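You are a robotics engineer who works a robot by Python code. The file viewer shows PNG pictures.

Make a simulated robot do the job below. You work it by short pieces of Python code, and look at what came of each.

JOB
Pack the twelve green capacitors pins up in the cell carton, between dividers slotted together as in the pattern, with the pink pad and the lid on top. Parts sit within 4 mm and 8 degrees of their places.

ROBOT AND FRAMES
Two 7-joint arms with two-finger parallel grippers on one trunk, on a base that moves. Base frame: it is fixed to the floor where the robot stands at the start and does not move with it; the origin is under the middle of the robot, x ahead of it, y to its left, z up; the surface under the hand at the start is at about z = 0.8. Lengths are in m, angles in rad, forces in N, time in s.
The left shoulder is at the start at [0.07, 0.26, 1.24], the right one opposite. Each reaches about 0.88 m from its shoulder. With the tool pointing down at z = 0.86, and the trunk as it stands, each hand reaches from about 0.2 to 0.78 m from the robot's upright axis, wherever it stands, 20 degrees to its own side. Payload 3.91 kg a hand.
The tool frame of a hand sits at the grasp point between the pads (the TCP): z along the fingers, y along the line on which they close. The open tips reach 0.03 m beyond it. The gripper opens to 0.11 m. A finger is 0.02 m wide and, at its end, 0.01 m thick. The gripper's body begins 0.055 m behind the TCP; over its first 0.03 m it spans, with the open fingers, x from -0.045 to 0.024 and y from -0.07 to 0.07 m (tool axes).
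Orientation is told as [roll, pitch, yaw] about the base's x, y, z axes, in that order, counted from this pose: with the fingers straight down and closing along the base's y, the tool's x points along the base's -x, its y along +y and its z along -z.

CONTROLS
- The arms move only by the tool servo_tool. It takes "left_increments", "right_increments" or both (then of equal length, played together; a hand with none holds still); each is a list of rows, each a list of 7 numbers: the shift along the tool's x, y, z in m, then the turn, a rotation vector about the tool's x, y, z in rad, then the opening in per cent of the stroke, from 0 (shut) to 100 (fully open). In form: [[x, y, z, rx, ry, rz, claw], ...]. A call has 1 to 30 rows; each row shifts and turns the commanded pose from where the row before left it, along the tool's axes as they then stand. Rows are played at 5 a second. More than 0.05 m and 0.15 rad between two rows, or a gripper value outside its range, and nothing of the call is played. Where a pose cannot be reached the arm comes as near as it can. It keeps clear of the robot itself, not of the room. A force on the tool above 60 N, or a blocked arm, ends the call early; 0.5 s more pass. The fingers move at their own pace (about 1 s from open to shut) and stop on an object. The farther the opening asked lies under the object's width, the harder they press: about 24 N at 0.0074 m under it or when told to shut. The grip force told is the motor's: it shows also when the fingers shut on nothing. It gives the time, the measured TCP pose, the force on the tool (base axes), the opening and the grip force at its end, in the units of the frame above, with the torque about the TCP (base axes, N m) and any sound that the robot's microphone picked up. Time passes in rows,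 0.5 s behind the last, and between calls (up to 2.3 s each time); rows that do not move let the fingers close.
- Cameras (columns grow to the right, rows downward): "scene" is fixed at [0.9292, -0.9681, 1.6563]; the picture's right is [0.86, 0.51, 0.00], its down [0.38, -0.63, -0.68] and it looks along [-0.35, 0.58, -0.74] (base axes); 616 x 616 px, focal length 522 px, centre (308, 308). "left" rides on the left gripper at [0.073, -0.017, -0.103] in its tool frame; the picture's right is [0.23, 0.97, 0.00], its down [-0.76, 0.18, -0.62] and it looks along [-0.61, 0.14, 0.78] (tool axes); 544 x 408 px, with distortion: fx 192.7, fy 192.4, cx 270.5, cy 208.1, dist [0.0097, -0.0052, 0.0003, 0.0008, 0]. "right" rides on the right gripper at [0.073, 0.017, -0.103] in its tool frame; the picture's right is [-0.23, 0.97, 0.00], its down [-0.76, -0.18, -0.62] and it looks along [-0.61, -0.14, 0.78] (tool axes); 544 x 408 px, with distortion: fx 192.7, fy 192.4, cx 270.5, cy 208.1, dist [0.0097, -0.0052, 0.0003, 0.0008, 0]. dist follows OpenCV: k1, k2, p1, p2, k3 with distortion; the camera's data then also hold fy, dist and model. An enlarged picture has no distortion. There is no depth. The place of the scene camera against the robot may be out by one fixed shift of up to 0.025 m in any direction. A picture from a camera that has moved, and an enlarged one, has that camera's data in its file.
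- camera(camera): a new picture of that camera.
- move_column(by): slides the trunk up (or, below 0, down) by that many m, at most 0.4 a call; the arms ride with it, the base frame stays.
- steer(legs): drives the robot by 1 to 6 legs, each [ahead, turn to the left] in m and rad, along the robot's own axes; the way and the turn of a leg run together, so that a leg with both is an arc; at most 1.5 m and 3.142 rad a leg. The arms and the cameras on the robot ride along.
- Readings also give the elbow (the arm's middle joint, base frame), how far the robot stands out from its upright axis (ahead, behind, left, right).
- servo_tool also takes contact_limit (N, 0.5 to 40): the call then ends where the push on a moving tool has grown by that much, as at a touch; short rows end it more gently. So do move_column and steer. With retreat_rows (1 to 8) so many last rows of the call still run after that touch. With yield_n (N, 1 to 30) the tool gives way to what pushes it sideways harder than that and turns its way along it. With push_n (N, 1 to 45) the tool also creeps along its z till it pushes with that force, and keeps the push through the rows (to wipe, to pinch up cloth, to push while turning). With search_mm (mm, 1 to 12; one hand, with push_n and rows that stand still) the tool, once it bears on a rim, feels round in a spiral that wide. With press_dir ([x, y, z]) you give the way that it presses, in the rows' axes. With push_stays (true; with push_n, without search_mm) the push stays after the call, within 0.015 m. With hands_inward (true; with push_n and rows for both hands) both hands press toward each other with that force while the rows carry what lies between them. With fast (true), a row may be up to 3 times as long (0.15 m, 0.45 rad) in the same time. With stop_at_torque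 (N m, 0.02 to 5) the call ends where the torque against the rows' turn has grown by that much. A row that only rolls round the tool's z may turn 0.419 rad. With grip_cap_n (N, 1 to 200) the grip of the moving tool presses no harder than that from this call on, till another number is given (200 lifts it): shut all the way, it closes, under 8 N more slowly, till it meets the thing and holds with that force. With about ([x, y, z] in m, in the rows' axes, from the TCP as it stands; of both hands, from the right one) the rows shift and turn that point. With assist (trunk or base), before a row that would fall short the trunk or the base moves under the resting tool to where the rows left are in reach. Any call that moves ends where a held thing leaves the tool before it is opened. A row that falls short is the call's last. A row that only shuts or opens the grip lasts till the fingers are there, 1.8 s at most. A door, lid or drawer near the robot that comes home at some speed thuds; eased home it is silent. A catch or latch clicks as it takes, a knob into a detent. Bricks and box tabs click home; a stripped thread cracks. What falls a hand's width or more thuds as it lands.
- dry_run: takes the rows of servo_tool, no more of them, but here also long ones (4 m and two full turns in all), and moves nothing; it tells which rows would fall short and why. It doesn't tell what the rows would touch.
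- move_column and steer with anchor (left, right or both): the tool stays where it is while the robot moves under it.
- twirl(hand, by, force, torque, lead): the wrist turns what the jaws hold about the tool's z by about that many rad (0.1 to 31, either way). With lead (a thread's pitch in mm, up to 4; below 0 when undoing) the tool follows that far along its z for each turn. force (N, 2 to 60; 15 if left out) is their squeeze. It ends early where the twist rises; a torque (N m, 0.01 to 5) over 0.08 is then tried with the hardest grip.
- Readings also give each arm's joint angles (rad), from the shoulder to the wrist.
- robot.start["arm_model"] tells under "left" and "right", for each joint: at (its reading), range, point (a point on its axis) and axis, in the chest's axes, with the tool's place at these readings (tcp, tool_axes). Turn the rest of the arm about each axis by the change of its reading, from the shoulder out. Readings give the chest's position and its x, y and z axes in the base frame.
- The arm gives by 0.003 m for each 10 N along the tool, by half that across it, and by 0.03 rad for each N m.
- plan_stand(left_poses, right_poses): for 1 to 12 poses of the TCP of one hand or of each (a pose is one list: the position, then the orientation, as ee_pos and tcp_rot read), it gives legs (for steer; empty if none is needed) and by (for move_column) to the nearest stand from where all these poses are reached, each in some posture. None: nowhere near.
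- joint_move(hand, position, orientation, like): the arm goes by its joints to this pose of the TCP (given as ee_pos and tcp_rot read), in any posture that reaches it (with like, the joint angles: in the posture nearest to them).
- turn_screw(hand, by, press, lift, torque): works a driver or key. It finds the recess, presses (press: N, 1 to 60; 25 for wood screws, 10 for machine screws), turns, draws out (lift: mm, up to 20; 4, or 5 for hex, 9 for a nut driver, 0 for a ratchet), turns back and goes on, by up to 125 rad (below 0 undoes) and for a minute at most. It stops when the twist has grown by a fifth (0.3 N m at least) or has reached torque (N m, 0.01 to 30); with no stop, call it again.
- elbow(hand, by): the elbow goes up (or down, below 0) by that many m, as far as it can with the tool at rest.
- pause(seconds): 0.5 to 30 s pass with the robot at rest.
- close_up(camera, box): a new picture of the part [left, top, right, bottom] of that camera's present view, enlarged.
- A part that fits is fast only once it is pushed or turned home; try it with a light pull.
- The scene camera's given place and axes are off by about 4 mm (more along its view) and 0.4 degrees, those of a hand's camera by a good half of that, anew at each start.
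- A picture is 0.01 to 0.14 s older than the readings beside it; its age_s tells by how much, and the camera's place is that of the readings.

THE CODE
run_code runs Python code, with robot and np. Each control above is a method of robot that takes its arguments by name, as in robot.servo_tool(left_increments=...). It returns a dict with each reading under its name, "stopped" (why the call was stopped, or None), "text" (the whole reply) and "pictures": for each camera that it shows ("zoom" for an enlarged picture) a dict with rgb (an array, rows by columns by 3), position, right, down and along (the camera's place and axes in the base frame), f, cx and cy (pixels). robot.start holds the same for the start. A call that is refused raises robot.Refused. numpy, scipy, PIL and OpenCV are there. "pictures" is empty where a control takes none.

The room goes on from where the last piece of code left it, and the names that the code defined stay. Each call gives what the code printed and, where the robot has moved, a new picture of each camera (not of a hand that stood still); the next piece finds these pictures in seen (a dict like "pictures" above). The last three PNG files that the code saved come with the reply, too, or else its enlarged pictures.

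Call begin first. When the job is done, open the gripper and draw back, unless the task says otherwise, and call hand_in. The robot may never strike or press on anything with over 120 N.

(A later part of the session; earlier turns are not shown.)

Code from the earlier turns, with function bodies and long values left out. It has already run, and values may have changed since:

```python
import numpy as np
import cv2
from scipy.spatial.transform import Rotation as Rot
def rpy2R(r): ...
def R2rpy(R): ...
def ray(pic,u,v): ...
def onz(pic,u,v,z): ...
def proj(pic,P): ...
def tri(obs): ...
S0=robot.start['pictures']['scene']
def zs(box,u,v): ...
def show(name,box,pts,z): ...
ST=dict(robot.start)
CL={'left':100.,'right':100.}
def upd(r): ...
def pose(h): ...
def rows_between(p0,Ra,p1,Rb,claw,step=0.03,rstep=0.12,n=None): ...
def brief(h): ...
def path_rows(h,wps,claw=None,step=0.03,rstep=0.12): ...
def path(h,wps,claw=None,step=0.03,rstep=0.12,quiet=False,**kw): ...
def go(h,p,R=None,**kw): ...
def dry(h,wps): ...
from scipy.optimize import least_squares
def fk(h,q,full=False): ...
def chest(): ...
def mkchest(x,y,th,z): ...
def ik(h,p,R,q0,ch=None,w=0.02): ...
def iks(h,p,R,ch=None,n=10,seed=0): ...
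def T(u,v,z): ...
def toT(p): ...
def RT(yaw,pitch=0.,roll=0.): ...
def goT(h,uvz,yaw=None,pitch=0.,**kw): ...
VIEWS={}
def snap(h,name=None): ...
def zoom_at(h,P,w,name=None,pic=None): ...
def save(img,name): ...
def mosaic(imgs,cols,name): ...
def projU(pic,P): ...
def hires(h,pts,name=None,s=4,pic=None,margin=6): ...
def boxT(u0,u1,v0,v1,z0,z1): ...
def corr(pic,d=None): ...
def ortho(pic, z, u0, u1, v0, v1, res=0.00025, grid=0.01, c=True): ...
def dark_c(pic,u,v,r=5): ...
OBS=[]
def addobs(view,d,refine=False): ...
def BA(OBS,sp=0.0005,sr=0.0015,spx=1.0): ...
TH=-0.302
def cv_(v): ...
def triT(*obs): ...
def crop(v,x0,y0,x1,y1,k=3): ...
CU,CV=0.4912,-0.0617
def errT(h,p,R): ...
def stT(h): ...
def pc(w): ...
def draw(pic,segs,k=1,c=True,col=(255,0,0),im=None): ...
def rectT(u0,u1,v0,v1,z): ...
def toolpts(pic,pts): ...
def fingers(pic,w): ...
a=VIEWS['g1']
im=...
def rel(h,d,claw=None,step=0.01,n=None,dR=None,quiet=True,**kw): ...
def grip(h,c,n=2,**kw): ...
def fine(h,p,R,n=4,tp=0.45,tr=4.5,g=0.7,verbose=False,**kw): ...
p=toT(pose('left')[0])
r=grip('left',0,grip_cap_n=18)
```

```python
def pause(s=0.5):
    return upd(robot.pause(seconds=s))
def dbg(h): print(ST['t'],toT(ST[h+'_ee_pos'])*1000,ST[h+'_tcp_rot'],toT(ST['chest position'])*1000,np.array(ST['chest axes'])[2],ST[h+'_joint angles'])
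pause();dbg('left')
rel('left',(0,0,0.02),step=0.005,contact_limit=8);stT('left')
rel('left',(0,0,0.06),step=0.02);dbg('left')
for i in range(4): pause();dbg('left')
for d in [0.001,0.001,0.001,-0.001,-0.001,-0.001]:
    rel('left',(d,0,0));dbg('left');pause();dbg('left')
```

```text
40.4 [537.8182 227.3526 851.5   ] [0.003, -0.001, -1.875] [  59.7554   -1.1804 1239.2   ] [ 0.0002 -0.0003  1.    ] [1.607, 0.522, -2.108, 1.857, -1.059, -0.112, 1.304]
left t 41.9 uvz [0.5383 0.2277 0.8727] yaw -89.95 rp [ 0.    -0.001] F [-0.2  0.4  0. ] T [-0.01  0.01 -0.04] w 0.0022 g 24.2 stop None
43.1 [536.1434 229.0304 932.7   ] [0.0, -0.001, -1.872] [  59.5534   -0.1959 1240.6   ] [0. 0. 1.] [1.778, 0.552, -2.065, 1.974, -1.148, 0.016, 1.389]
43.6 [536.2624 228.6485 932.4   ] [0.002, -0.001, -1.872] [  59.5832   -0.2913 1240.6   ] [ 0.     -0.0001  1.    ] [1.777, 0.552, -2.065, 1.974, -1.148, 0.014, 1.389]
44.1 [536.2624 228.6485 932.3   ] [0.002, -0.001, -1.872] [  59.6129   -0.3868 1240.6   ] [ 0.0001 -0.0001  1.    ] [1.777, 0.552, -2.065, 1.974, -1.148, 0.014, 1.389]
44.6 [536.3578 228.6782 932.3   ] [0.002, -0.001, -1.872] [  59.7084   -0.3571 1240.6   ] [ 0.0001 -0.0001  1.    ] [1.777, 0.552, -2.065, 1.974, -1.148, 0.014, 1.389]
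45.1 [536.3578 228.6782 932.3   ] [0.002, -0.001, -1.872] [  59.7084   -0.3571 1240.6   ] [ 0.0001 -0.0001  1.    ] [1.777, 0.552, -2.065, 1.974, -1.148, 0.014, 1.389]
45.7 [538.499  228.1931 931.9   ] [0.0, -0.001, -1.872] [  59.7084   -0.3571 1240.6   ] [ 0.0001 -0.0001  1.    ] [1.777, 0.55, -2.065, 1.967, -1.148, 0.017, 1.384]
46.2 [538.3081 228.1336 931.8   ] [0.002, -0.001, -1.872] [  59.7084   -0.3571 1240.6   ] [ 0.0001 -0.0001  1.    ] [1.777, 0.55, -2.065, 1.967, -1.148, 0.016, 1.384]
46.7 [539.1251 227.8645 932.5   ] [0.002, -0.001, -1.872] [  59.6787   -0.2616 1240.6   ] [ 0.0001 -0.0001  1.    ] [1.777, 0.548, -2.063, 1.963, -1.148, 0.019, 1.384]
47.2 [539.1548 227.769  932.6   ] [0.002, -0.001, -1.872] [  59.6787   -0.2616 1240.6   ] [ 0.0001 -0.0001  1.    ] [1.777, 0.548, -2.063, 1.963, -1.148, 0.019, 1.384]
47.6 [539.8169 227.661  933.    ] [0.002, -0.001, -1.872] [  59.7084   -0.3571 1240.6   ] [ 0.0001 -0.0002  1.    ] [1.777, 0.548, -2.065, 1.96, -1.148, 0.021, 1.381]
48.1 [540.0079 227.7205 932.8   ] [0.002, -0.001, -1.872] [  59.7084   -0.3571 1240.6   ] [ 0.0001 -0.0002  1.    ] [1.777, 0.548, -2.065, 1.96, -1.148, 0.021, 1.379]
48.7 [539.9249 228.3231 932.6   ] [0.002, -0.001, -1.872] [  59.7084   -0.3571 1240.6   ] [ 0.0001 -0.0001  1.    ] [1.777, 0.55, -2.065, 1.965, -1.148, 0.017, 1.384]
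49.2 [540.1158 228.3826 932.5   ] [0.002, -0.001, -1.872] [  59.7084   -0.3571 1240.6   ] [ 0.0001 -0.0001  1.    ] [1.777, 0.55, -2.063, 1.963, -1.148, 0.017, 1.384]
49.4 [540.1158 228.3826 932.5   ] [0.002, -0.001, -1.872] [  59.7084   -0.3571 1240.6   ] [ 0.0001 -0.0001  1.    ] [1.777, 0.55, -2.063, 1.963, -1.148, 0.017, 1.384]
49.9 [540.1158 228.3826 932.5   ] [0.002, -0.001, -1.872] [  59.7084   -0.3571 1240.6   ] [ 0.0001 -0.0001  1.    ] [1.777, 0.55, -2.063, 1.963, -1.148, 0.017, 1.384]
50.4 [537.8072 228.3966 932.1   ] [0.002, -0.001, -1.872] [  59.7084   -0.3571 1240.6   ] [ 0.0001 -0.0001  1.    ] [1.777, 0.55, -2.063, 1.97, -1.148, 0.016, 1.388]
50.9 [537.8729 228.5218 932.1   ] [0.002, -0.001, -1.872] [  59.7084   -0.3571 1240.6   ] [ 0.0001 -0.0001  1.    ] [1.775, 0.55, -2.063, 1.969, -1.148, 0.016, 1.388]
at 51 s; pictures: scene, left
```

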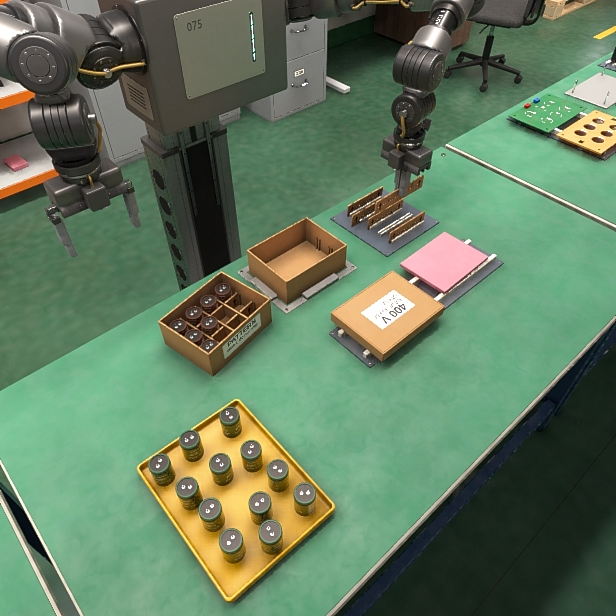

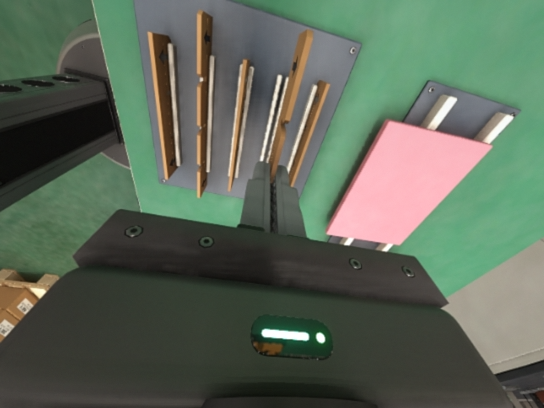

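```python
CMD={h:pose(h) for h in('left','right')}
def blend(h,g):
    p,R=pose(h);q,Q=CMD[h]
    CMD[h]=(q+g*(p-q),Rot.from_rotvec(g*0.5*Rot.from_matrix(R@Q.T).as_rotvec()).as_matrix()@Q) if g<1 else (p,R)
def notes(r):
    for l in r['text'].split('\n'):
        if any(k in l.lower() for k in('sound','heard','reach','click','thud','slip','left the')): print('   >>',l)
def mv(h,wps,claw=None,step=0.03,rstep=0.12,g=0.3,quiet=False,**kw):
    # wps: list of (uvz, R or None)
    p,R=CMD[h];c=CL[h] if claw is None else claw;CL[h]=c;rows=[]
    for w in wps:
        q=T(*w[0]);Q=R if w[1] is None else w[1]
        rows+=rows_between(p,R,q,Q,c,w[2] if len(w)>2 else step,rstep);p,R=q,Q
    k=int(np.ceil(len(rows)/30));m=int(np.ceil(len(rows)/k))
    for i in range(0,len(rows),m):
        r=upd(robot.servo_tool(**{h+'_increments':rows[i:i+m]},**kw));notes(r)
        if r['stopped'] or 'out of reach' in r['text']: break
    CMD[h]=(p,R)
    bad=bool(r['stopped']) or 'out of reach' in r['text']
    blend(h,1 if bad else g)
    if not quiet or bad: stT(h)
    r['bad']=bad
    return r
def to(h,uvz,R=None,**kw): return mv(h,[(uvz,R)],**kw)
def settle(h,uvz,R,n=4,tp=0.6,**kw):
    for i in range(n):
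        e,er=errT(h,T(*uvz),R)
        if np.abs(e[:2]).max()<tp and abs(e[2])<1.2 and np.abs(er).max()<6: break
        r=to(h,uvz,R,quiet=True,**kw)
        if r['bad']: break
    e,er=errT(h,T(*uvz),R);print('settled err mm',e.round(2),'mrad',er.round(1))
def divmodel(L,x0,zt,y0=0,H=0.036):
    return [[(x0-L/2,y0+s*0.0015,zt),(x0+L/2,y0+s*0.0015,zt)] for s in(-1,1)]+[[(x0+L/2,y0-0.0015,zt),(x0+L/2,y0+0.0015,zt)]]
def carton_segs():
    s=[rectT(CU-0.069,CU+0.069,CV-0.09,CV+0.09,0.869),rectT(CU-0.066,CU+0.066,CV-0.087,CV+0.087,0.869)]
    for du in(-0.021,0.021):
        for dv in(-0.083,0.083):
            for e in(-0.0022,0.0022): s.append([T(CU+du+e,CV+dv,0.802),T(CU+du+e,CV+dv,0.83)])
    return s
tgt=(CU+0.021,CV-0.0012,0.93)
to('left',tgt,RT(-90),step=0.03)
settle('left',tgt,RT(-90))
a=hires('left',boxT(0.46,0.565,-0.13,0.04,0.8,0.92),'h1',s=4)
im=draw(a,[toolpts(a,s) for s in divmodel(0.166,0.0012,0.0125)]+carton_segs())
save(im,'a.png');save(a['rgb'],'b.png')
```

```text
left t 53.5 uvz [ 0.5132 -0.0628  0.9309] yaw -89.95 rp [ 0.002 -0.001] F [-0.3 -0.4  0.1] T [-0.03  0.01 -0.02] w 0.0022 g 24.0 stop None
settled err mm [-0.82  0.58 -1.1 ] mrad [-1.  -2.   0.8]
at 55 s; pictures: scene, left, a.png, b.png
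```

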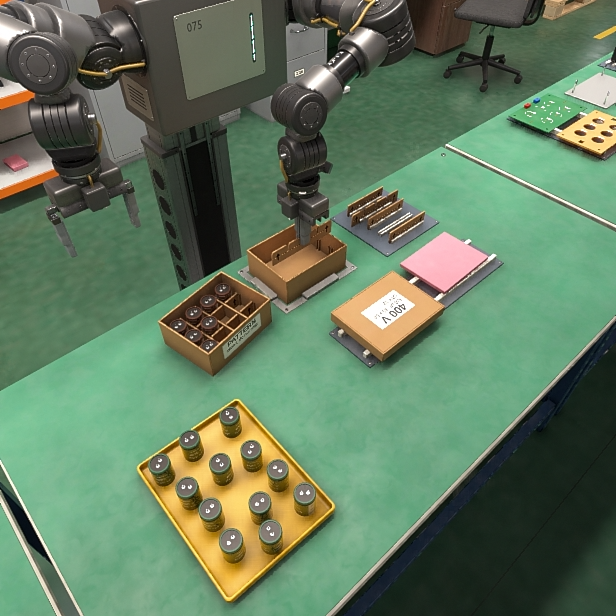

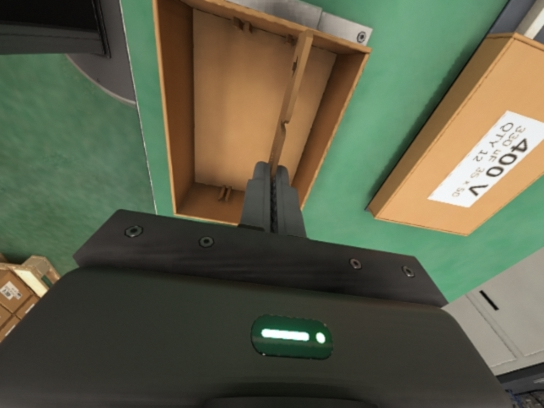

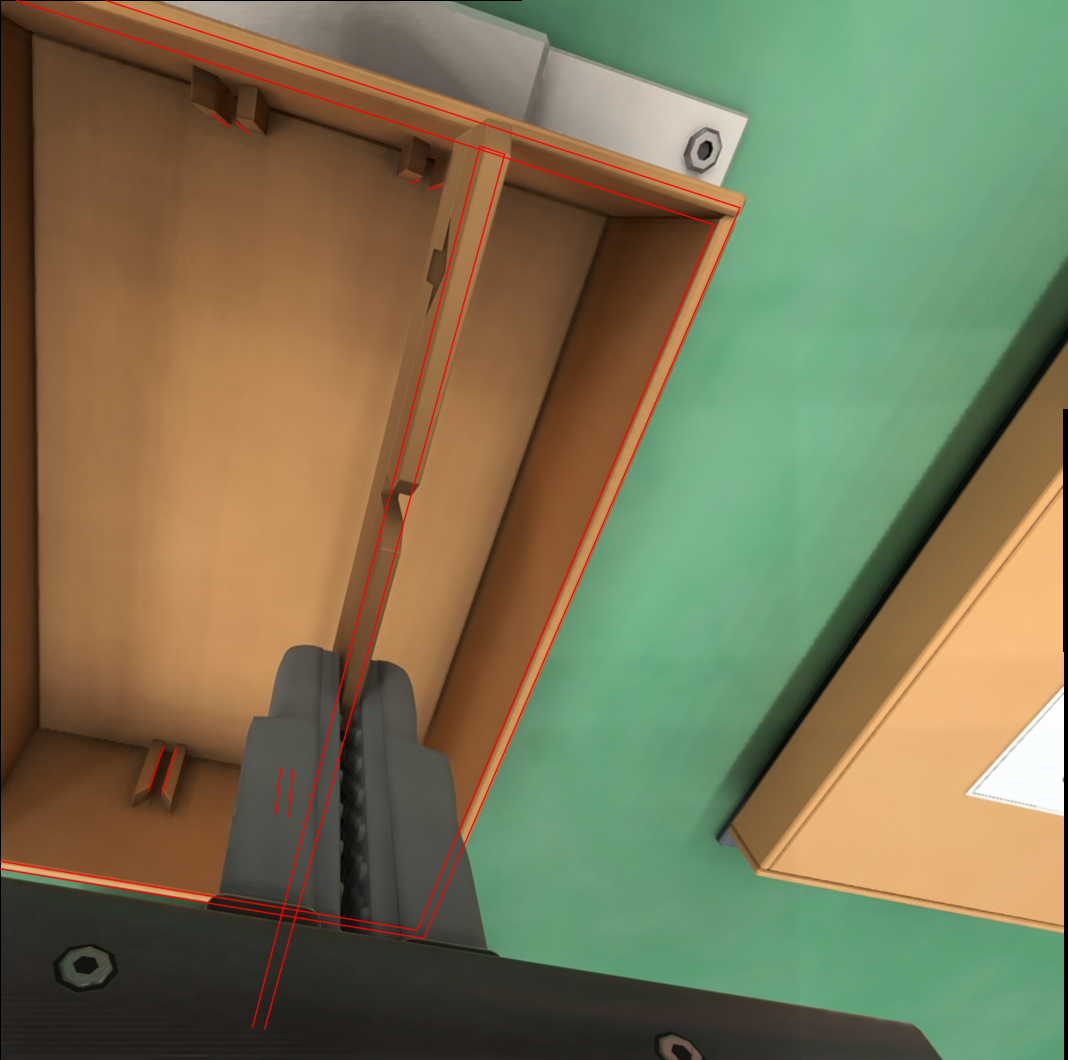

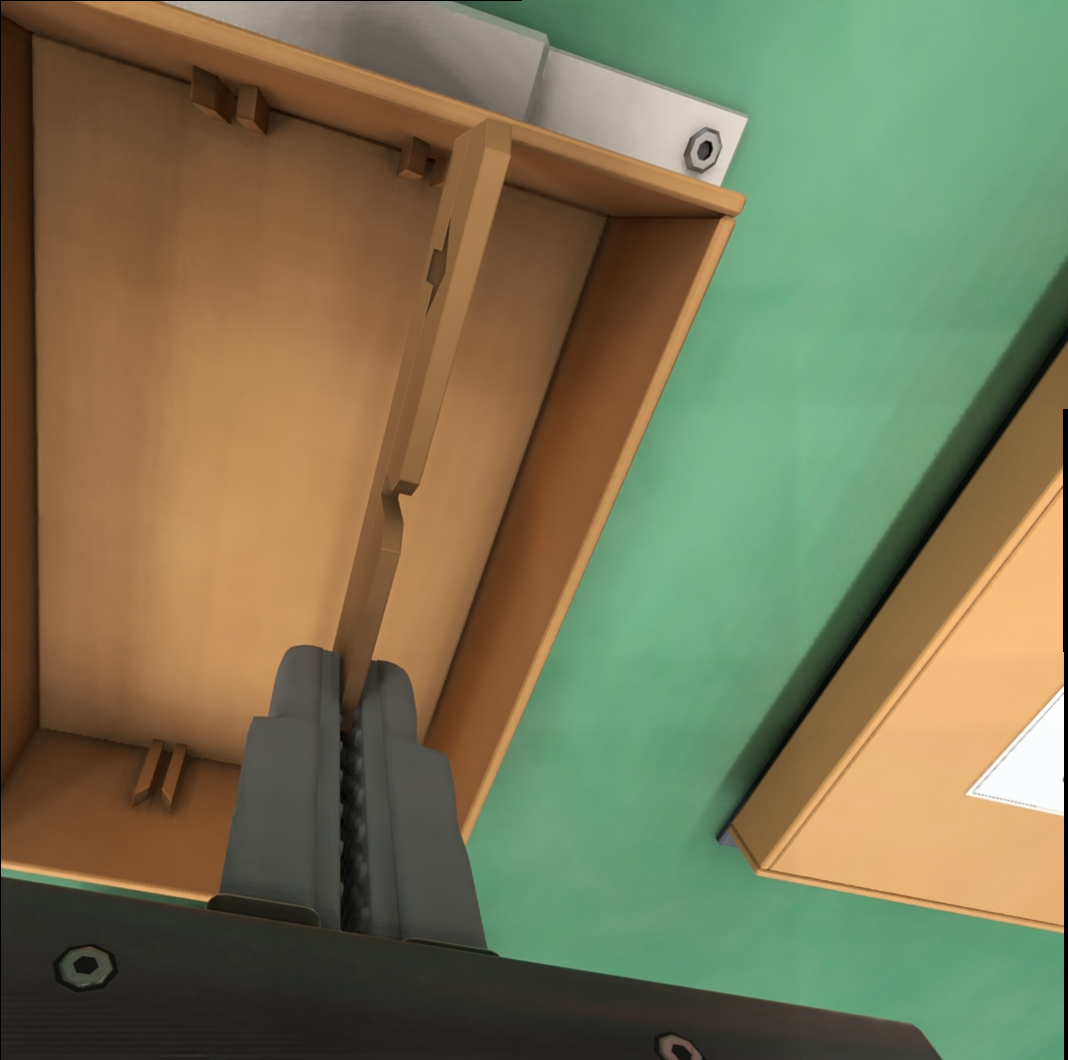

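```python
tu,tv=CU+0.021-0.0002,CV-0.0009
r=to('left',(tu,tv,0.921),RT(-90),step=0.004,contact_limit=4)
r=to('left',(tu,tv,0.889),RT(-90),step=0.004,contact_limit=4)
a=hires('left',boxT(0.46,0.565,-0.13,0.04,0.8,0.88),'h1',s=3)
im=draw(a,[toolpts(a,s) for s in divmodel(0.166,0.0012,0.0125)]+carton_segs())
save(im,'a.png')
```

```text
left t 56.1 uvz [ 0.5128 -0.0635  0.9215] yaw -89.95 rp [ 0.002 -0.001] F [ 0.1 -0.6 -0.1] T [-0.    0.01  0.05] w 0.0022 g 23.9 stop None
left t 57.3 uvz [ 0.5116 -0.0632  0.918 ] yaw -89.95 rp [0.002 0.001] F [ 0.  -0.1  0.1] T [ 0.02  0.01 -0.01] w 0.0022 g 24.0 stop stopped in row 4 (left hand): the force on the tool changed by as much as was asked; the commanded pose now lies on the row's line, as far along as the tool got
at 57 s; pictures: scene, left, a.png
```

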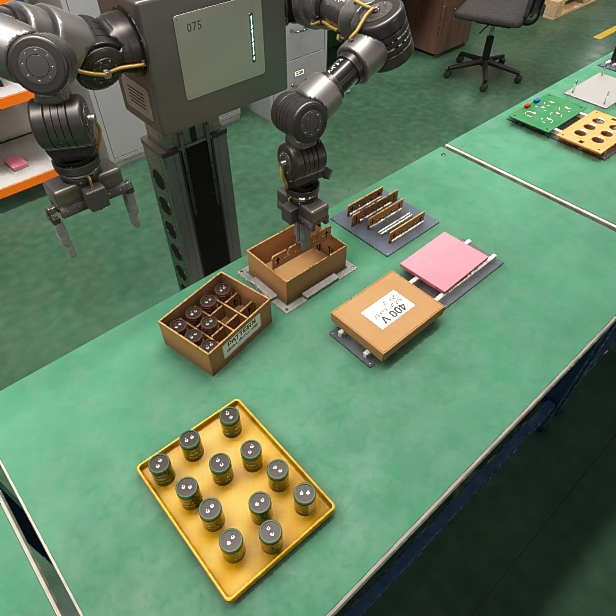

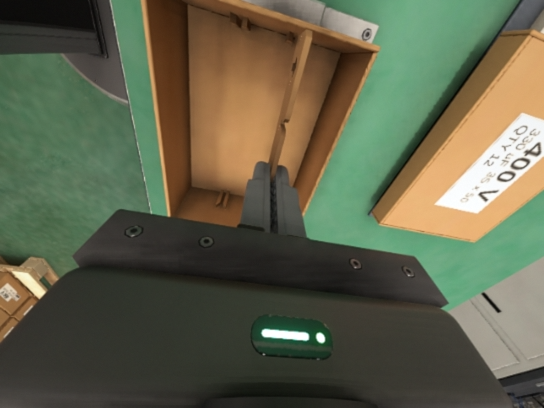

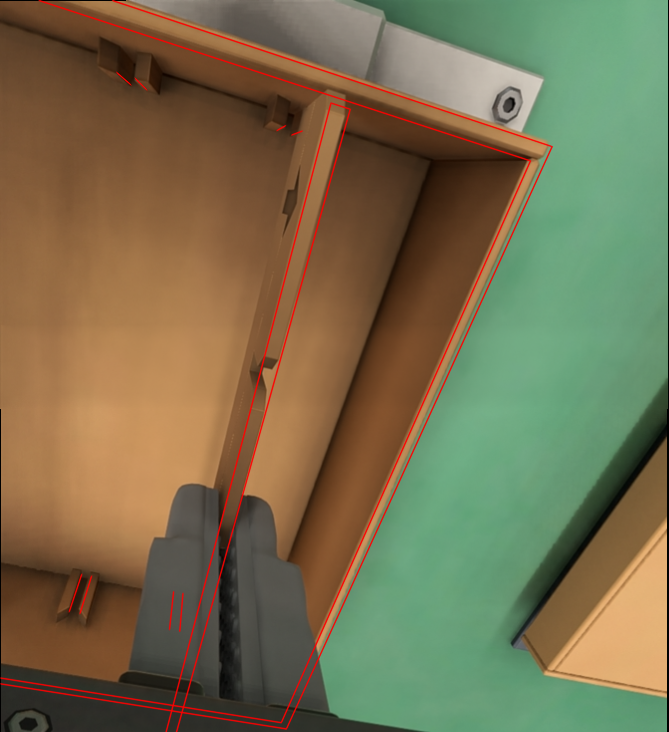

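```python
to('left',(tu,tv,0.924),RT(-90),step=0.004)
a=hires('left',boxT(0.49,0.535,-0.07,0.04,0.87,0.92),'h2',s=6)
def longmodel(x0,zt,tilt=0,y0=0,Lh=0.0861):
    out=[]
    Rt=Rot.from_rotvec([0,tilt,0]).as_matrix()
    for s in(-1,1):
        pts=[(0.0,0),(0.042-0.0055,0),(0.042-0.00225,0.005)],[(0.042+0.00225,0.005),(0.042+0.0055,0),(0.083,0),(Lh,0.004),(Lh,0.036)]+([(0,0.036)] if s<0 else [])
        for pp in pts: out.append([Rt@np.array([x,y0+s*0.0015,z])+[x0,0,zt] for x,z in pp])
    return out
im=draw(a,[toolpts(a,s) for s in longmodel(0.0012,0.0125)])
g=VIEWS['g1']
im2=draw(g,[[T(0.5377+p[1],0.2284+p[0],0.839-p[2]) for p in s] for s in longmodel(0,0)],k=2)[150:950,250:650]
mosaic([im,im2],2,'a.png')
z=hires('scene',boxT(0.49,0.535,-0.16,0.04,0.85,0.92),s=6)
save(z['rgb'],'b.png')
```

```text
left t 58.1 uvz [ 0.5125 -0.0624  0.9229] yaw -89.95 rp [ 0.002 -0.001] F [-0.7  1.  -0.3] T [-0.04  0.01  0.02] w 0.0022 g 24.1 stop None
at 58 s; pictures: scene, left, b.png
```

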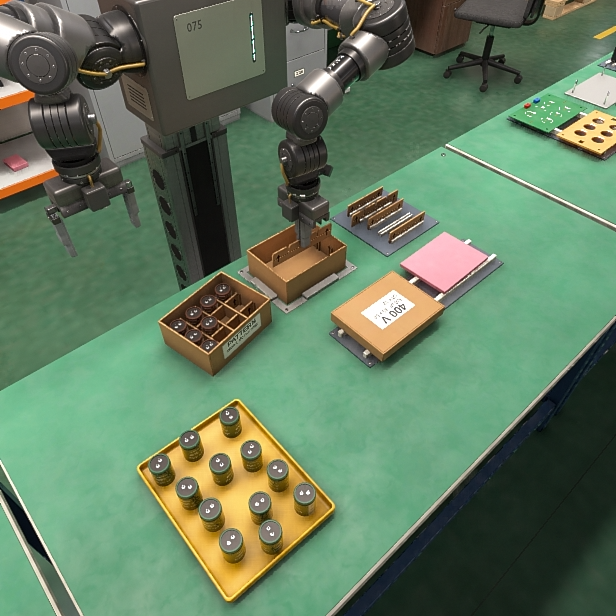

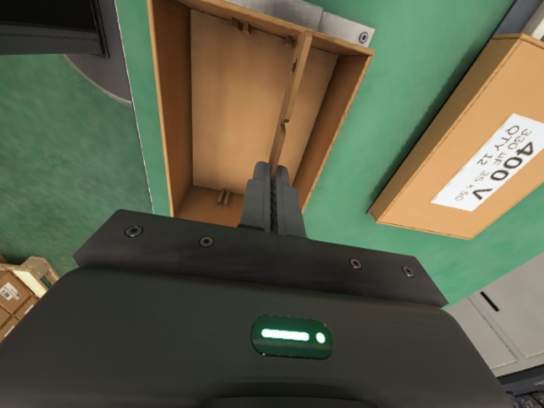

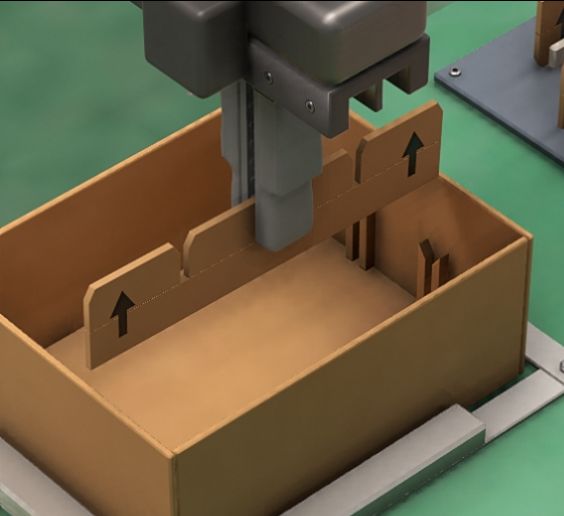

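View /workdir/runs/start0/a.png

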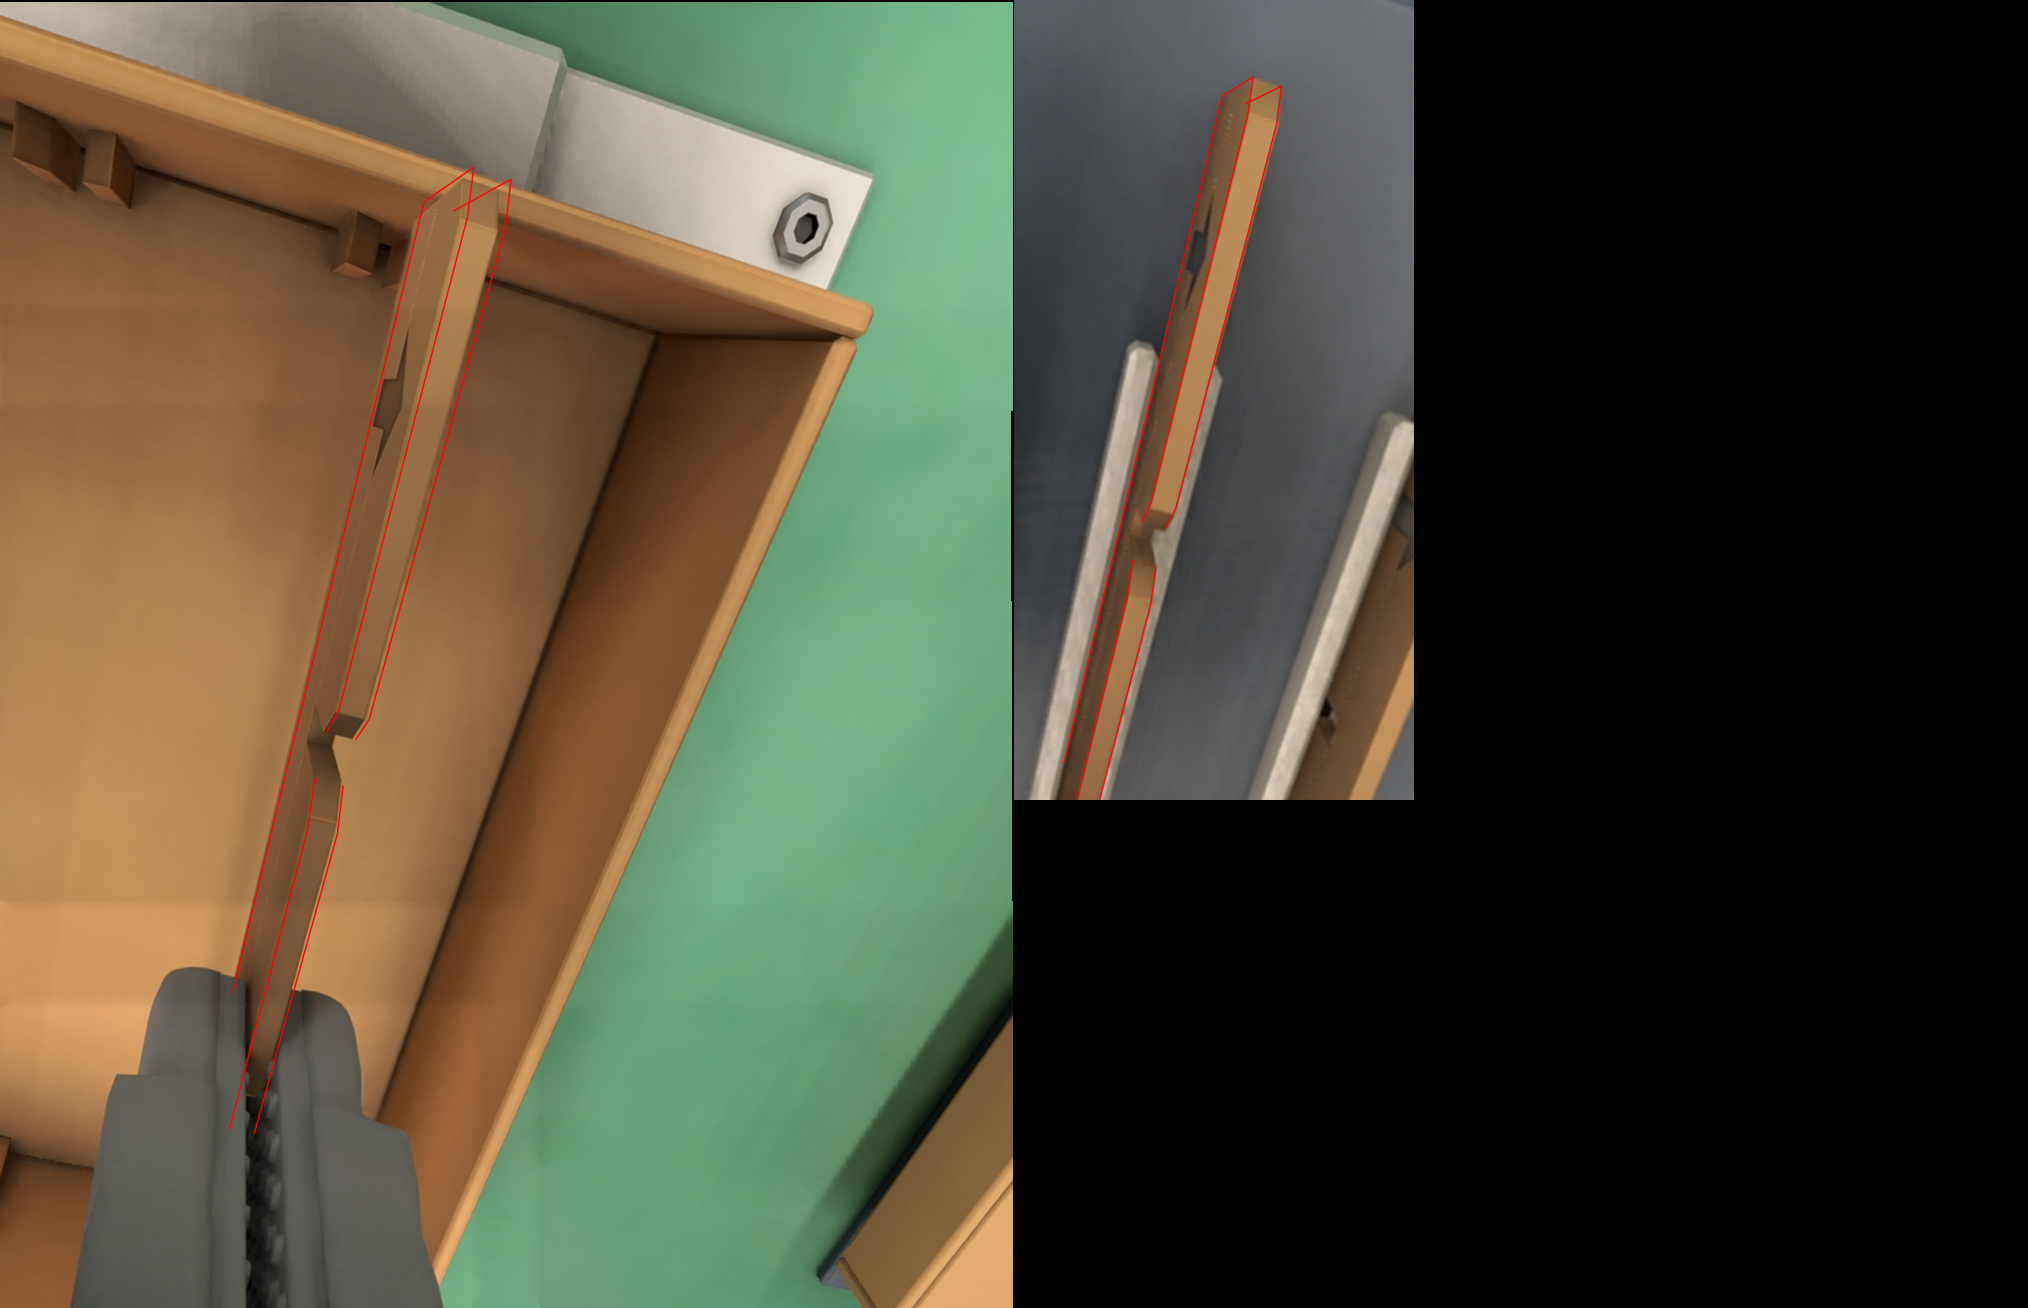

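```python
VIEWS['s_h2']=z
# scene calibration from earlier enlarged pictures (screws, corners)
def sview(box,name):
    s=616/(box[2]-box[0]);VIEWS[name]=dict(position=S0['position'],right=S0['right'],down=S0['down'],along=S0['along'],f=S0['f']*s,cx=(S0['cx']-box[0])*s,cy=(S0['cy']-box[1])*s,cam='scene')
sview([235,200,365,330],'sc');sview([325,160,445,280],'sr')
addobs('sc',dict(Cnr=(31,339),Cfr=(244,519),Cfl=(558,317),Knr=(56,237),Knl=(338,82),Kfl=(530,213),Kfr=(247,389)))
addobs('sr',dict(Rnr=(45,297),Rfr=(319,478),Rfl=(570,315),Rnl=(297,155),Cfl=(143,549)))
PTS=BA(OBS)
def fit_div(obs,x0,prior=(0.003,0.003,0.0005,0.1,0.005)):
    def P(x,q): return Rot.from_rotvec([0,x[3],x[4]]).as_matrix()@np.array(q)+[x[0],x[2],x[1]]
    def f(x):
        e=[]
        for pic,tool,q,uv,s in obs: e+=list((proj(corr(pic),tool[0]+tool[1]@P(x,q))[0]-uv)/s)
        return np.r_[e,(x-x0)/prior]
    s=least_squares(f,x0,x_scale=0.001);print('x0,zt,y0 mm',s.x[:3]*1000,'tilt,yaw deg',np.degrees(s.x[3:]),'res',s.fun.round(1));return s.x
a=VIEWS['h2'];tl=a['tool']
obs=[(a,tl,(0.083,-0.0015,0),(462,222),2),(a,tl,(0.083,0.0015,0),(497,231),2),(a,tl,(0.0861,-0.0015,0.004),(464,179),2),(a,tl,(0.0475,-0.0015,0),(335,712),2),(a,tl,(0.0475,0.0015,0),(365,719),2),(a,tl,(0.0365,-0.0015,0),(309,816),2),(a,tl,(0.0365,0.0015,0),(337,823),2),
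(z,tl,(-0.0861,0.0015,0.036),(91,368),2),(z,tl,(0.0861,0.0015,0.036),(438,173),2),(z,tl,(0.083,0.0015,0),(437,102),2),(z,tl,(-0.083,0.0015,0),(95,287),2)]
X=fit_div(obs,np.array([0.0012,0.0125,0,0,0]))
```

```text
left [ 0.6684 -0.2394 -0.5833 -3.3225  2.4848  0.3195] +- [0.7469 1.6382 1.9757 2.0499 2.3157 2.1013]
scene [ 1.5079  6.5739 12.729   3.6039  3.6749 -2.9083] +- [3.4361 4.8989 3.7612 3.6919 2.8174 2.612 ]
rms px 0.4385558778057926 view dev [0.3395 0.2308 0.5174 0.9825 1.2163 1.1155]
Cfl [0.5723 0.0407 0.8041] [0.5 0.5 2.6]
Cfr [ 0.5724 -0.1635  0.8036] [0.7 0.8 2.7]
Cnl [0.4103 0.0405 0.8044] [0.5 0.4 2.7]
Cnr [ 0.4102 -0.1642  0.8031] [0.7 0.8 2.7]
Kfl [0.5591 0.0284 0.8701] [0.5 0.5 2.6]
Kfr [ 0.5603 -0.1503  0.8701] [0.6 0.7 2.6]
Knl [0.4225 0.028  0.8698] [0.4 0.4 2.7]
Knr [ 0.4226 -0.151   0.8691] [0.6 0.7 2.6]
Rfl [0.5946 0.3216 0.8063] [0.7 0.7 2.7]
Rfr [0.5941 0.1356 0.806 ] [0.5 0.5 2.6]
Rnl [0.4087 0.322  0.805 ] [0.6 0.7 2.9]
Rnr [0.4084 0.1354 0.8054] [0.5 0.5 2.7]
x0,zt,y0 mm [ 1.2012 12.1623 -0.2987] tilt,yaw deg [-2.1514  0.0522] res [-0.8 -0.4  0.   1.   0.8 -1.7  0.4 -2.3  0.6 -2.  -1.4  3.5 -1.   3.4  0.5  0.7  1.3  3.   1.9  1.8  1.1  0.5  0.  -0.1 -0.6 -0.4  0.2]
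at 58 s; pictures: none, as the robot has not moved
```

```python
CV=-0.0611
def objpose(X,uvz,yaw):
    R=RT(yaw)@Rot.from_rotvec([0,X[3],X[4]]).as_matrix().T
    return tuple(toT(T(*uvz)-R@np.array([X[0],X[2],X[1]]))),R
X[2]=0;X[4]=0
tu=CU+0.021
r=mv('left',[objpose(X,(tu,CV,0.912),-90),objpose(X,(tu,CV,0.912),-102)],step=0.004,rstep=0.06)
r=mv('left',[objpose(X,(tu,CV,0.885),-102)],step=0.004,contact_limit=3)
if not r['bad']:
    settle('left',*objpose(X,(tu,CV,0.885),-102))
    r=mv('left',[objpose(X,(tu,CV,0.885),-90)],step=0.004,rstep=0.03,contact_limit=4)
if not r['bad']:
    r=mv('left',[objpose(X,(tu,CV,0.876),-90)],step=0.003,contact_limit=3)
a=hires('left',boxT(0.46,0.565,-0.13,0.04,0.8,0.88),'h1',s=3)
im=draw(a,[toolpts(a,s) for s in longmodel(X[0],X[1],X[3])]+carton_segs())
save(im,'a.png')
```

```text
left t 59.3 uvz [ 0.5124 -0.062   0.9229] yaw -101.59 rp [-0.001  0.04 ] F [ 0.1 -0.6 -1.1] T [-0.01 -0.03 -0.03] w 0.0022 g 23.8 stop None
left t 61.1 uvz [ 0.5118 -0.0631  0.898 ] yaw -102.16 rp [-0.003  0.04 ] F [-0.   1.1 -0.3] T [ 0.02  0.03 -0.01] w 0.0022 g 23.6 stop None
settled err mm [-0.02 -0.4   0.89] mrad [ 3.   2.4 -2.6]
left t 63.1 uvz [ 0.513  -0.0628  0.8954] yaw -90.01 rp [-0.003  0.039] F [0.1 0.4 0. ] T [-0.04  0.03 -0.01] w 0.0022 g 24.7 stop None
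left t 64.2 uvz [ 0.5123 -0.0631  0.8896] yaw -90.07 rp [-0.004  0.04 ] F [-0.2  0.  -0.9] T [ 0.   -0.01 -0.02] w 0.0022 g 24.5 stop None
at 64 s; pictures: scene, left, a.png
```

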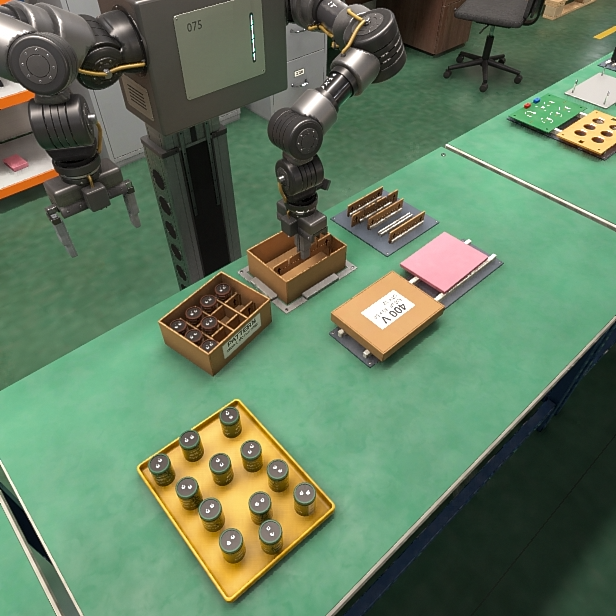

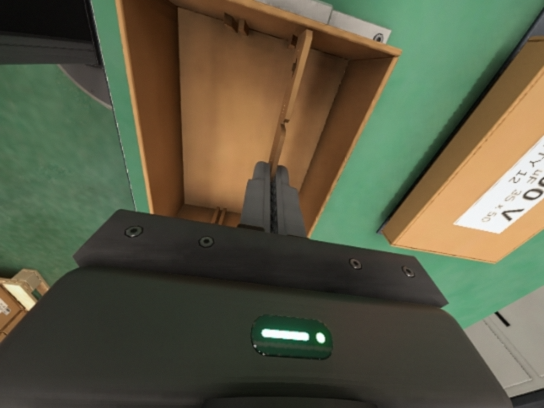

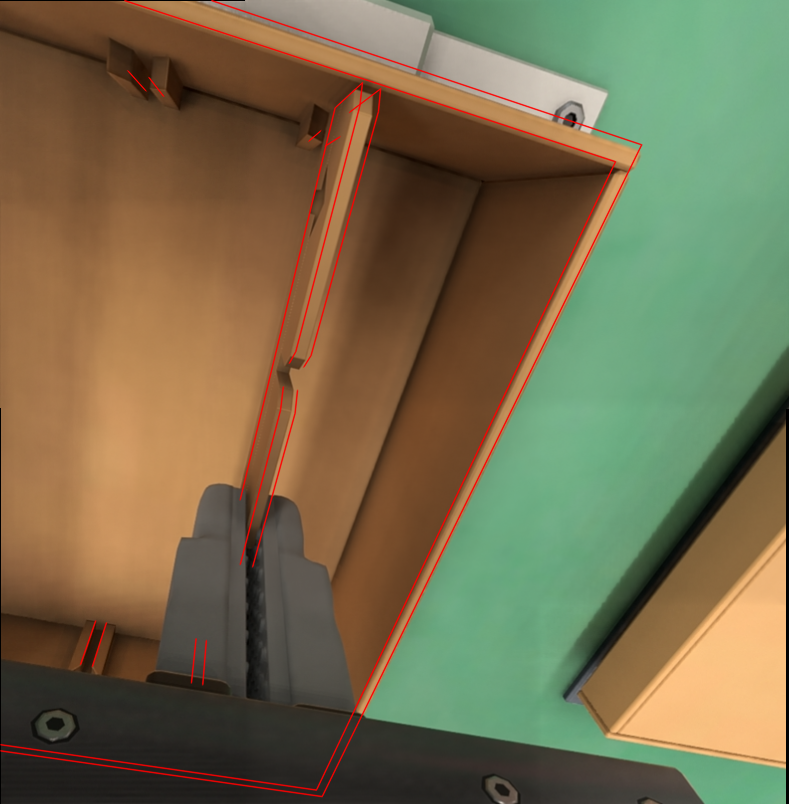

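```python
r=mv('left',[objpose(X,(tu,CV-0.0003,0.858),-90)],step=0.003,contact_limit=3)
if not r['bad']:
    r=mv('left',[objpose(X,(tu,CV-0.0003,0.833),-90)],step=0.003,contact_limit=4)
p,R=pose('left');print('top z',toT(p+R@np.array([X[0],0,X[1]])))
a=hires('left',boxT(0.46,0.565,-0.1,0.04,0.8,0.88),'h1',s=3)
im=draw(a,[toolpts(a,s) for s in longmodel(X[0],X[1],X[3])]+carton_segs())
save(im,'a.png')
```

```text
left t 66.0 uvz [ 0.5123 -0.0623  0.8707] yaw -90.18 rp [-0.002  0.041] F [0.4 0.2 0.4] T [ 0.01 -0.05  0.01] w 0.0022 g 24.8 stop None
left t 68.2 uvz [ 0.5114 -0.0625  0.8512] yaw -90.13 rp [-0.004  0.04 ] F [0.  0.2 0.8] T [-0.03  0.04  0.03] w 0.0022 g 23.3 stop stopped in row 9 (left hand): the force on the tool changed by as much as was asked; the commanded pose now lies on the row's line, as far along as the tool got
top z [ 0.5114 -0.0608  0.8391]
at 68 s; pictures: scene, left, a.png
```

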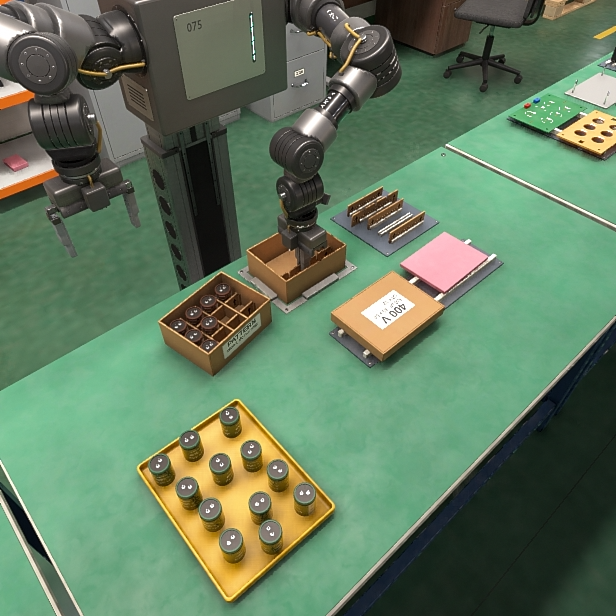

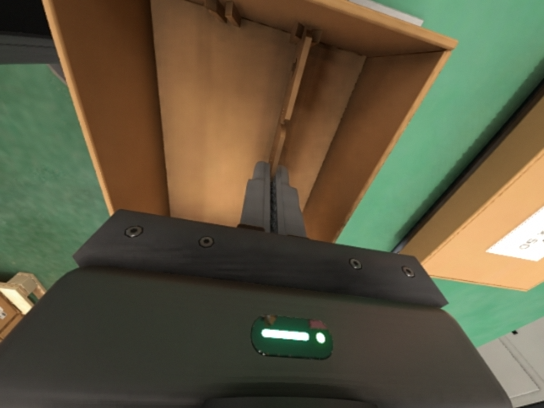

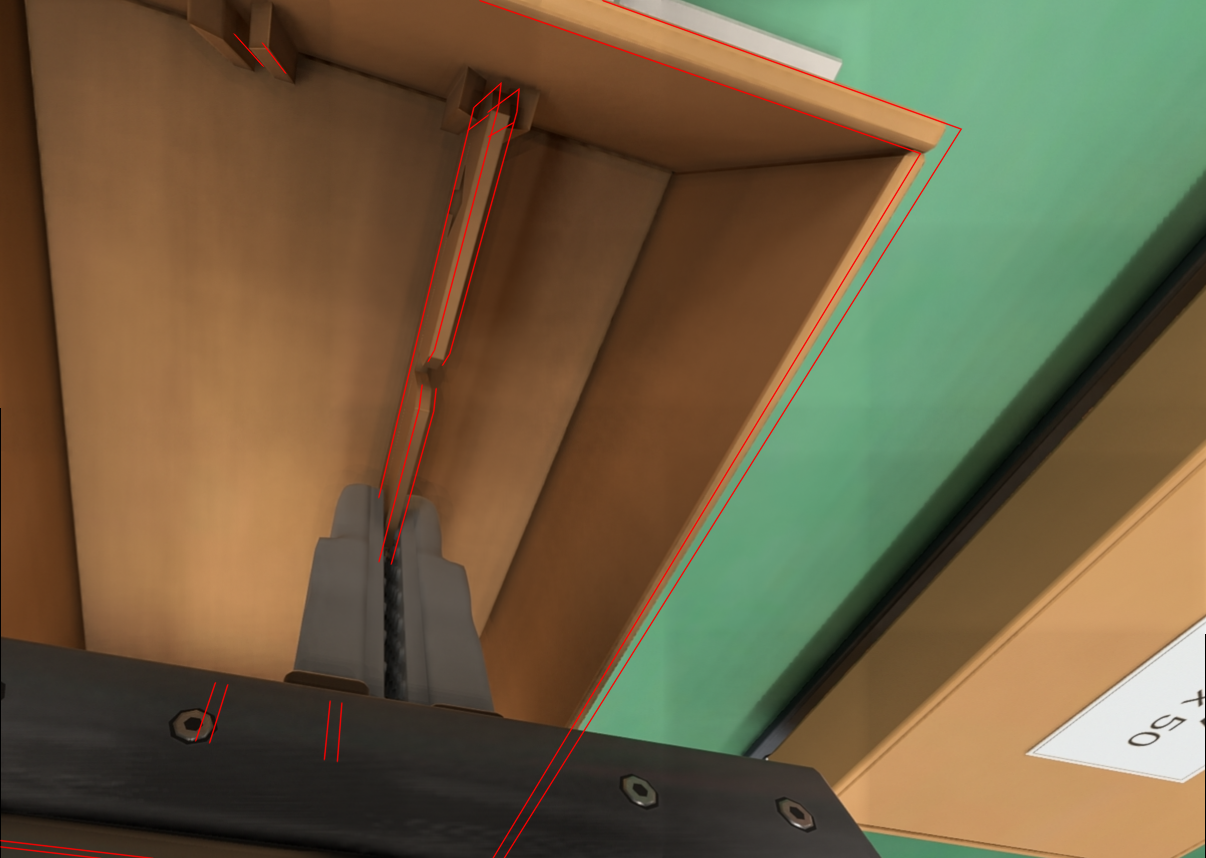

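```python
def cmdT(h): return toT(CMD[h][0])
def up(h,z,step=0.015,**kw):
    c=cmdT(h);return to(h,(c[0],c[1],z),None,step=step,**kw)
grip('left',pc(0.018))
up('left',0.93)
def pick_div(u,v=0.2284,yaw=-90):
    mv('left',[((u,v,0.93),RT(yaw)),((u,v,0.88),RT(yaw),0.02)],claw=pc(0.018),quiet=True)
    r=to('left',(u,v,0.852),RT(yaw),step=0.007,contact_limit=5)
    if r['bad']: return None
    settle('left',(u,v,0.852),RT(yaw))
    grip('left',0,grip_cap_n=200);pause()
    p,R=pose('left');q=R.T@(T(u,v,0.839)-p);rv=Rot.from_matrix(R.T@RT(yaw)).as_rotvec()
    print('in hand',q*1000,rv*1000)
    r=up('left',0.872,step=0.005,contact_limit=8)
    r=up('left',0.935,step=0.02)
    return np.array([q[0],q[2],0,rv[1],0])
X=pick_div(0.4657)
tu=CU-0.021
mv('left',[objpose(X,(tu,CV,0.922),-90)])
a=hires('left',boxT(0.43,0.565,-0.13,0.04,0.8,0.92),'h1',s=3)
im=draw(a,[toolpts(a,s) for s in longmodel(X[0],X[1],X[3])]+carton_segs())
save(im,'a.png')
```

```text
left t 68.9 uvz [ 0.5113 -0.0632  0.8506] yaw -90.13 rp [-0.004  0.04 ] F [0.  0.9 0.6] T [-0.03  0.01 -0.01] w 0.0184 g 0.1 stop None
left t 70.5 uvz [ 0.5116 -0.0619  0.9308] yaw -90.13 rp [-0.004  0.039] F [-0.3 -0.5  0.6] T [-0.03 -0.01  0.  ] w 0.0184 g 0.0 stop None
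left t 75.1 uvz [0.4664 0.2276 0.8516] yaw -90.18 rp [-0.001  0.   ] F [-0.3 -0.4  0.1] T [ 0.02 -0.03 -0.02] w 0.0184 g 0.0 stop None
settled err mm [-1.1   0.65  0.  ] mrad [1.  2.  6.8]
left t 77.3 uvz [0.4663 0.2284 0.8518] yaw -89.78 rp [0.005 0.002] F [1.6 0.1 0.6] T [ 0.04 -0.07 -0.09] w 0.0025 g 24.1 stop None
in hand [-0.0416 -0.627  12.797 ] [ 4.9962 -2.0095  3.7913]
left t 79.3 uvz [0.4649 0.2297 0.87  ] yaw -89.50 rp [0. 0.] F [ 0.4 -0.5 -0.5] T [ 0.01 -0.03  0.02] w 0.0025 g 24.3 stop None
left t 80.6 uvz [0.4648 0.2287 0.9361] yaw -89.50 rp [0. 0.] F [-0.2 -0.1 -0.5] T [ 0.01 -0.02  0.01] w 0.0025 g 24.5 stop None
left t 83.2 uvz [ 0.4703 -0.0615  0.9353] yaw -90.01 rp [ 0.006 -0.003] F [-1.1  1.3  0.5] T [ 0.    0.   -0.01] w 0.0025 g 23.4 stop None
at 83 s; pictures: scene, left, a.png
```

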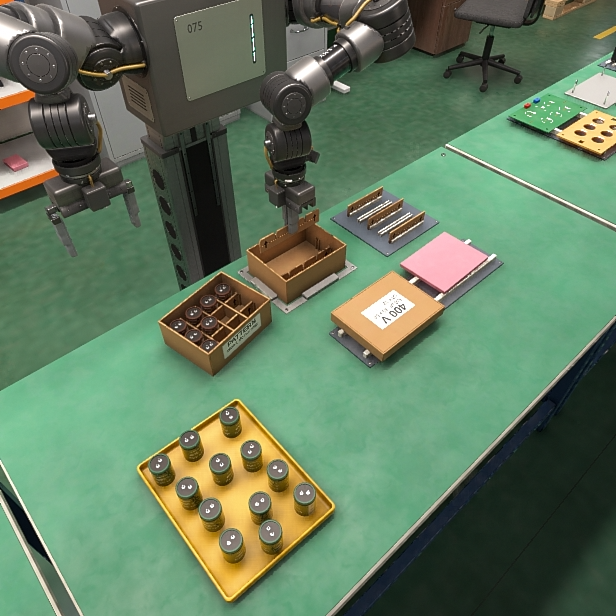

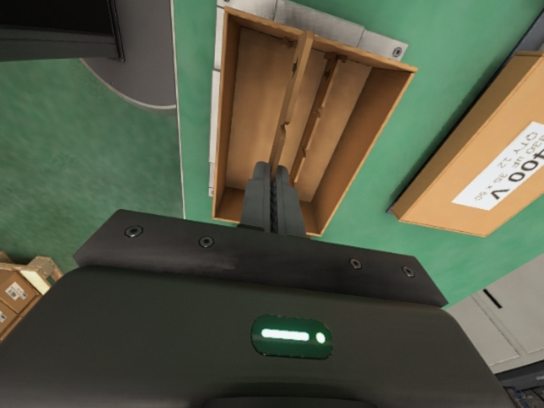

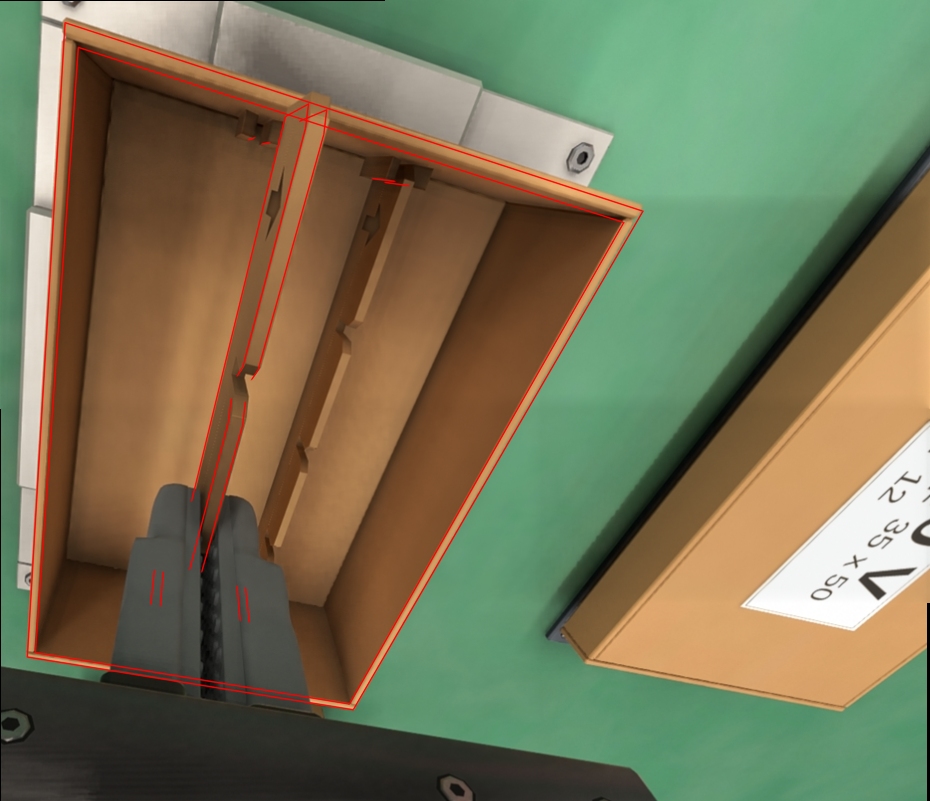

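```python
X[0]=0.0007
r=mv('left',[objpose(X,(tu,CV,0.914),-102)],step=0.004,rstep=0.06)
r=mv('left',[objpose(X,(tu,CV,0.885),-102)],step=0.004,contact_limit=3)
if not r['bad']:
    settle('left',*objpose(X,(tu,CV,0.885),-102))
    r=mv('left',[objpose(X,(tu,CV,0.885),-90)],step=0.004,rstep=0.03,contact_limit=4)
if not r['bad']:
    r=mv('left',[objpose(X,(tu,CV,0.876),-90)],step=0.003,contact_limit=3)
if not r['bad']:
    r=mv('left',[objpose(X,(tu,CV,0.858),-90)],step=0.003,contact_limit=3)
if not r['bad']:
    r=mv('left',[objpose(X,(tu,CV,0.834),-90)],step=0.003,contact_limit=4)
p,R=pose('left');print('top z',toT(p+R@np.array([X[0],0,X[1]])))
```

```text
left t 84.4 uvz [ 0.47   -0.0629  0.9291] yaw -102.16 rp [ 0.002 -0.001] F [ 0.3 -0.2 -0.7] T [-0.    0.01 -0.02] w 0.0025 g 24.2 stop None
left t 86.4 uvz [ 0.47   -0.0621  0.8977] yaw -102.16 rp [0.    0.001] F [-0.1 -0.3  0. ] T [0.02 0.01 0.01] w 0.0025 g 24.2 stop None
settled err mm [-0.  -0.3 -0.1] mrad [-1.   0.2 -2.8]
left t 88.4 uvz [ 0.4703 -0.0611  0.898 ] yaw -89.84 rp [0.001 0.001] F [ 0.7  0.9 -0.4] T [-0.04  0.03 -0.03] w 0.0025 g 24.0 stop None
left t 89.5 uvz [ 0.4703 -0.0617  0.8888] yaw -89.84 rp [0.001 0.001] F [-0.2 -0.1 -0.3] T [ 0.02 -0.02 -0.02] w 0.0025 g 24.7 stop None
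left t 91.4 uvz [ 0.471  -0.0626  0.8709] yaw -89.84 rp [0.001 0.001] F [-1.   0.2  0. ] T [-0.    0.01 -0.01] w 0.0025 g 23.9 stop None
left t 93.8 uvz [ 0.47   -0.063   0.8496] yaw -89.84 rp [0.001 0.003] F [-0.9  0.3  0.1] T [-0.03  0.04 -0.03] w 0.0025 g 23.9 stop stopped in row 9 (left hand): the force on the tool changed by as much as was asked; the commanded pose now lies on the row's line, as far along as the tool got
top z [ 0.47   -0.0622  0.8368]
at 94 s; pictures: scene, left
```

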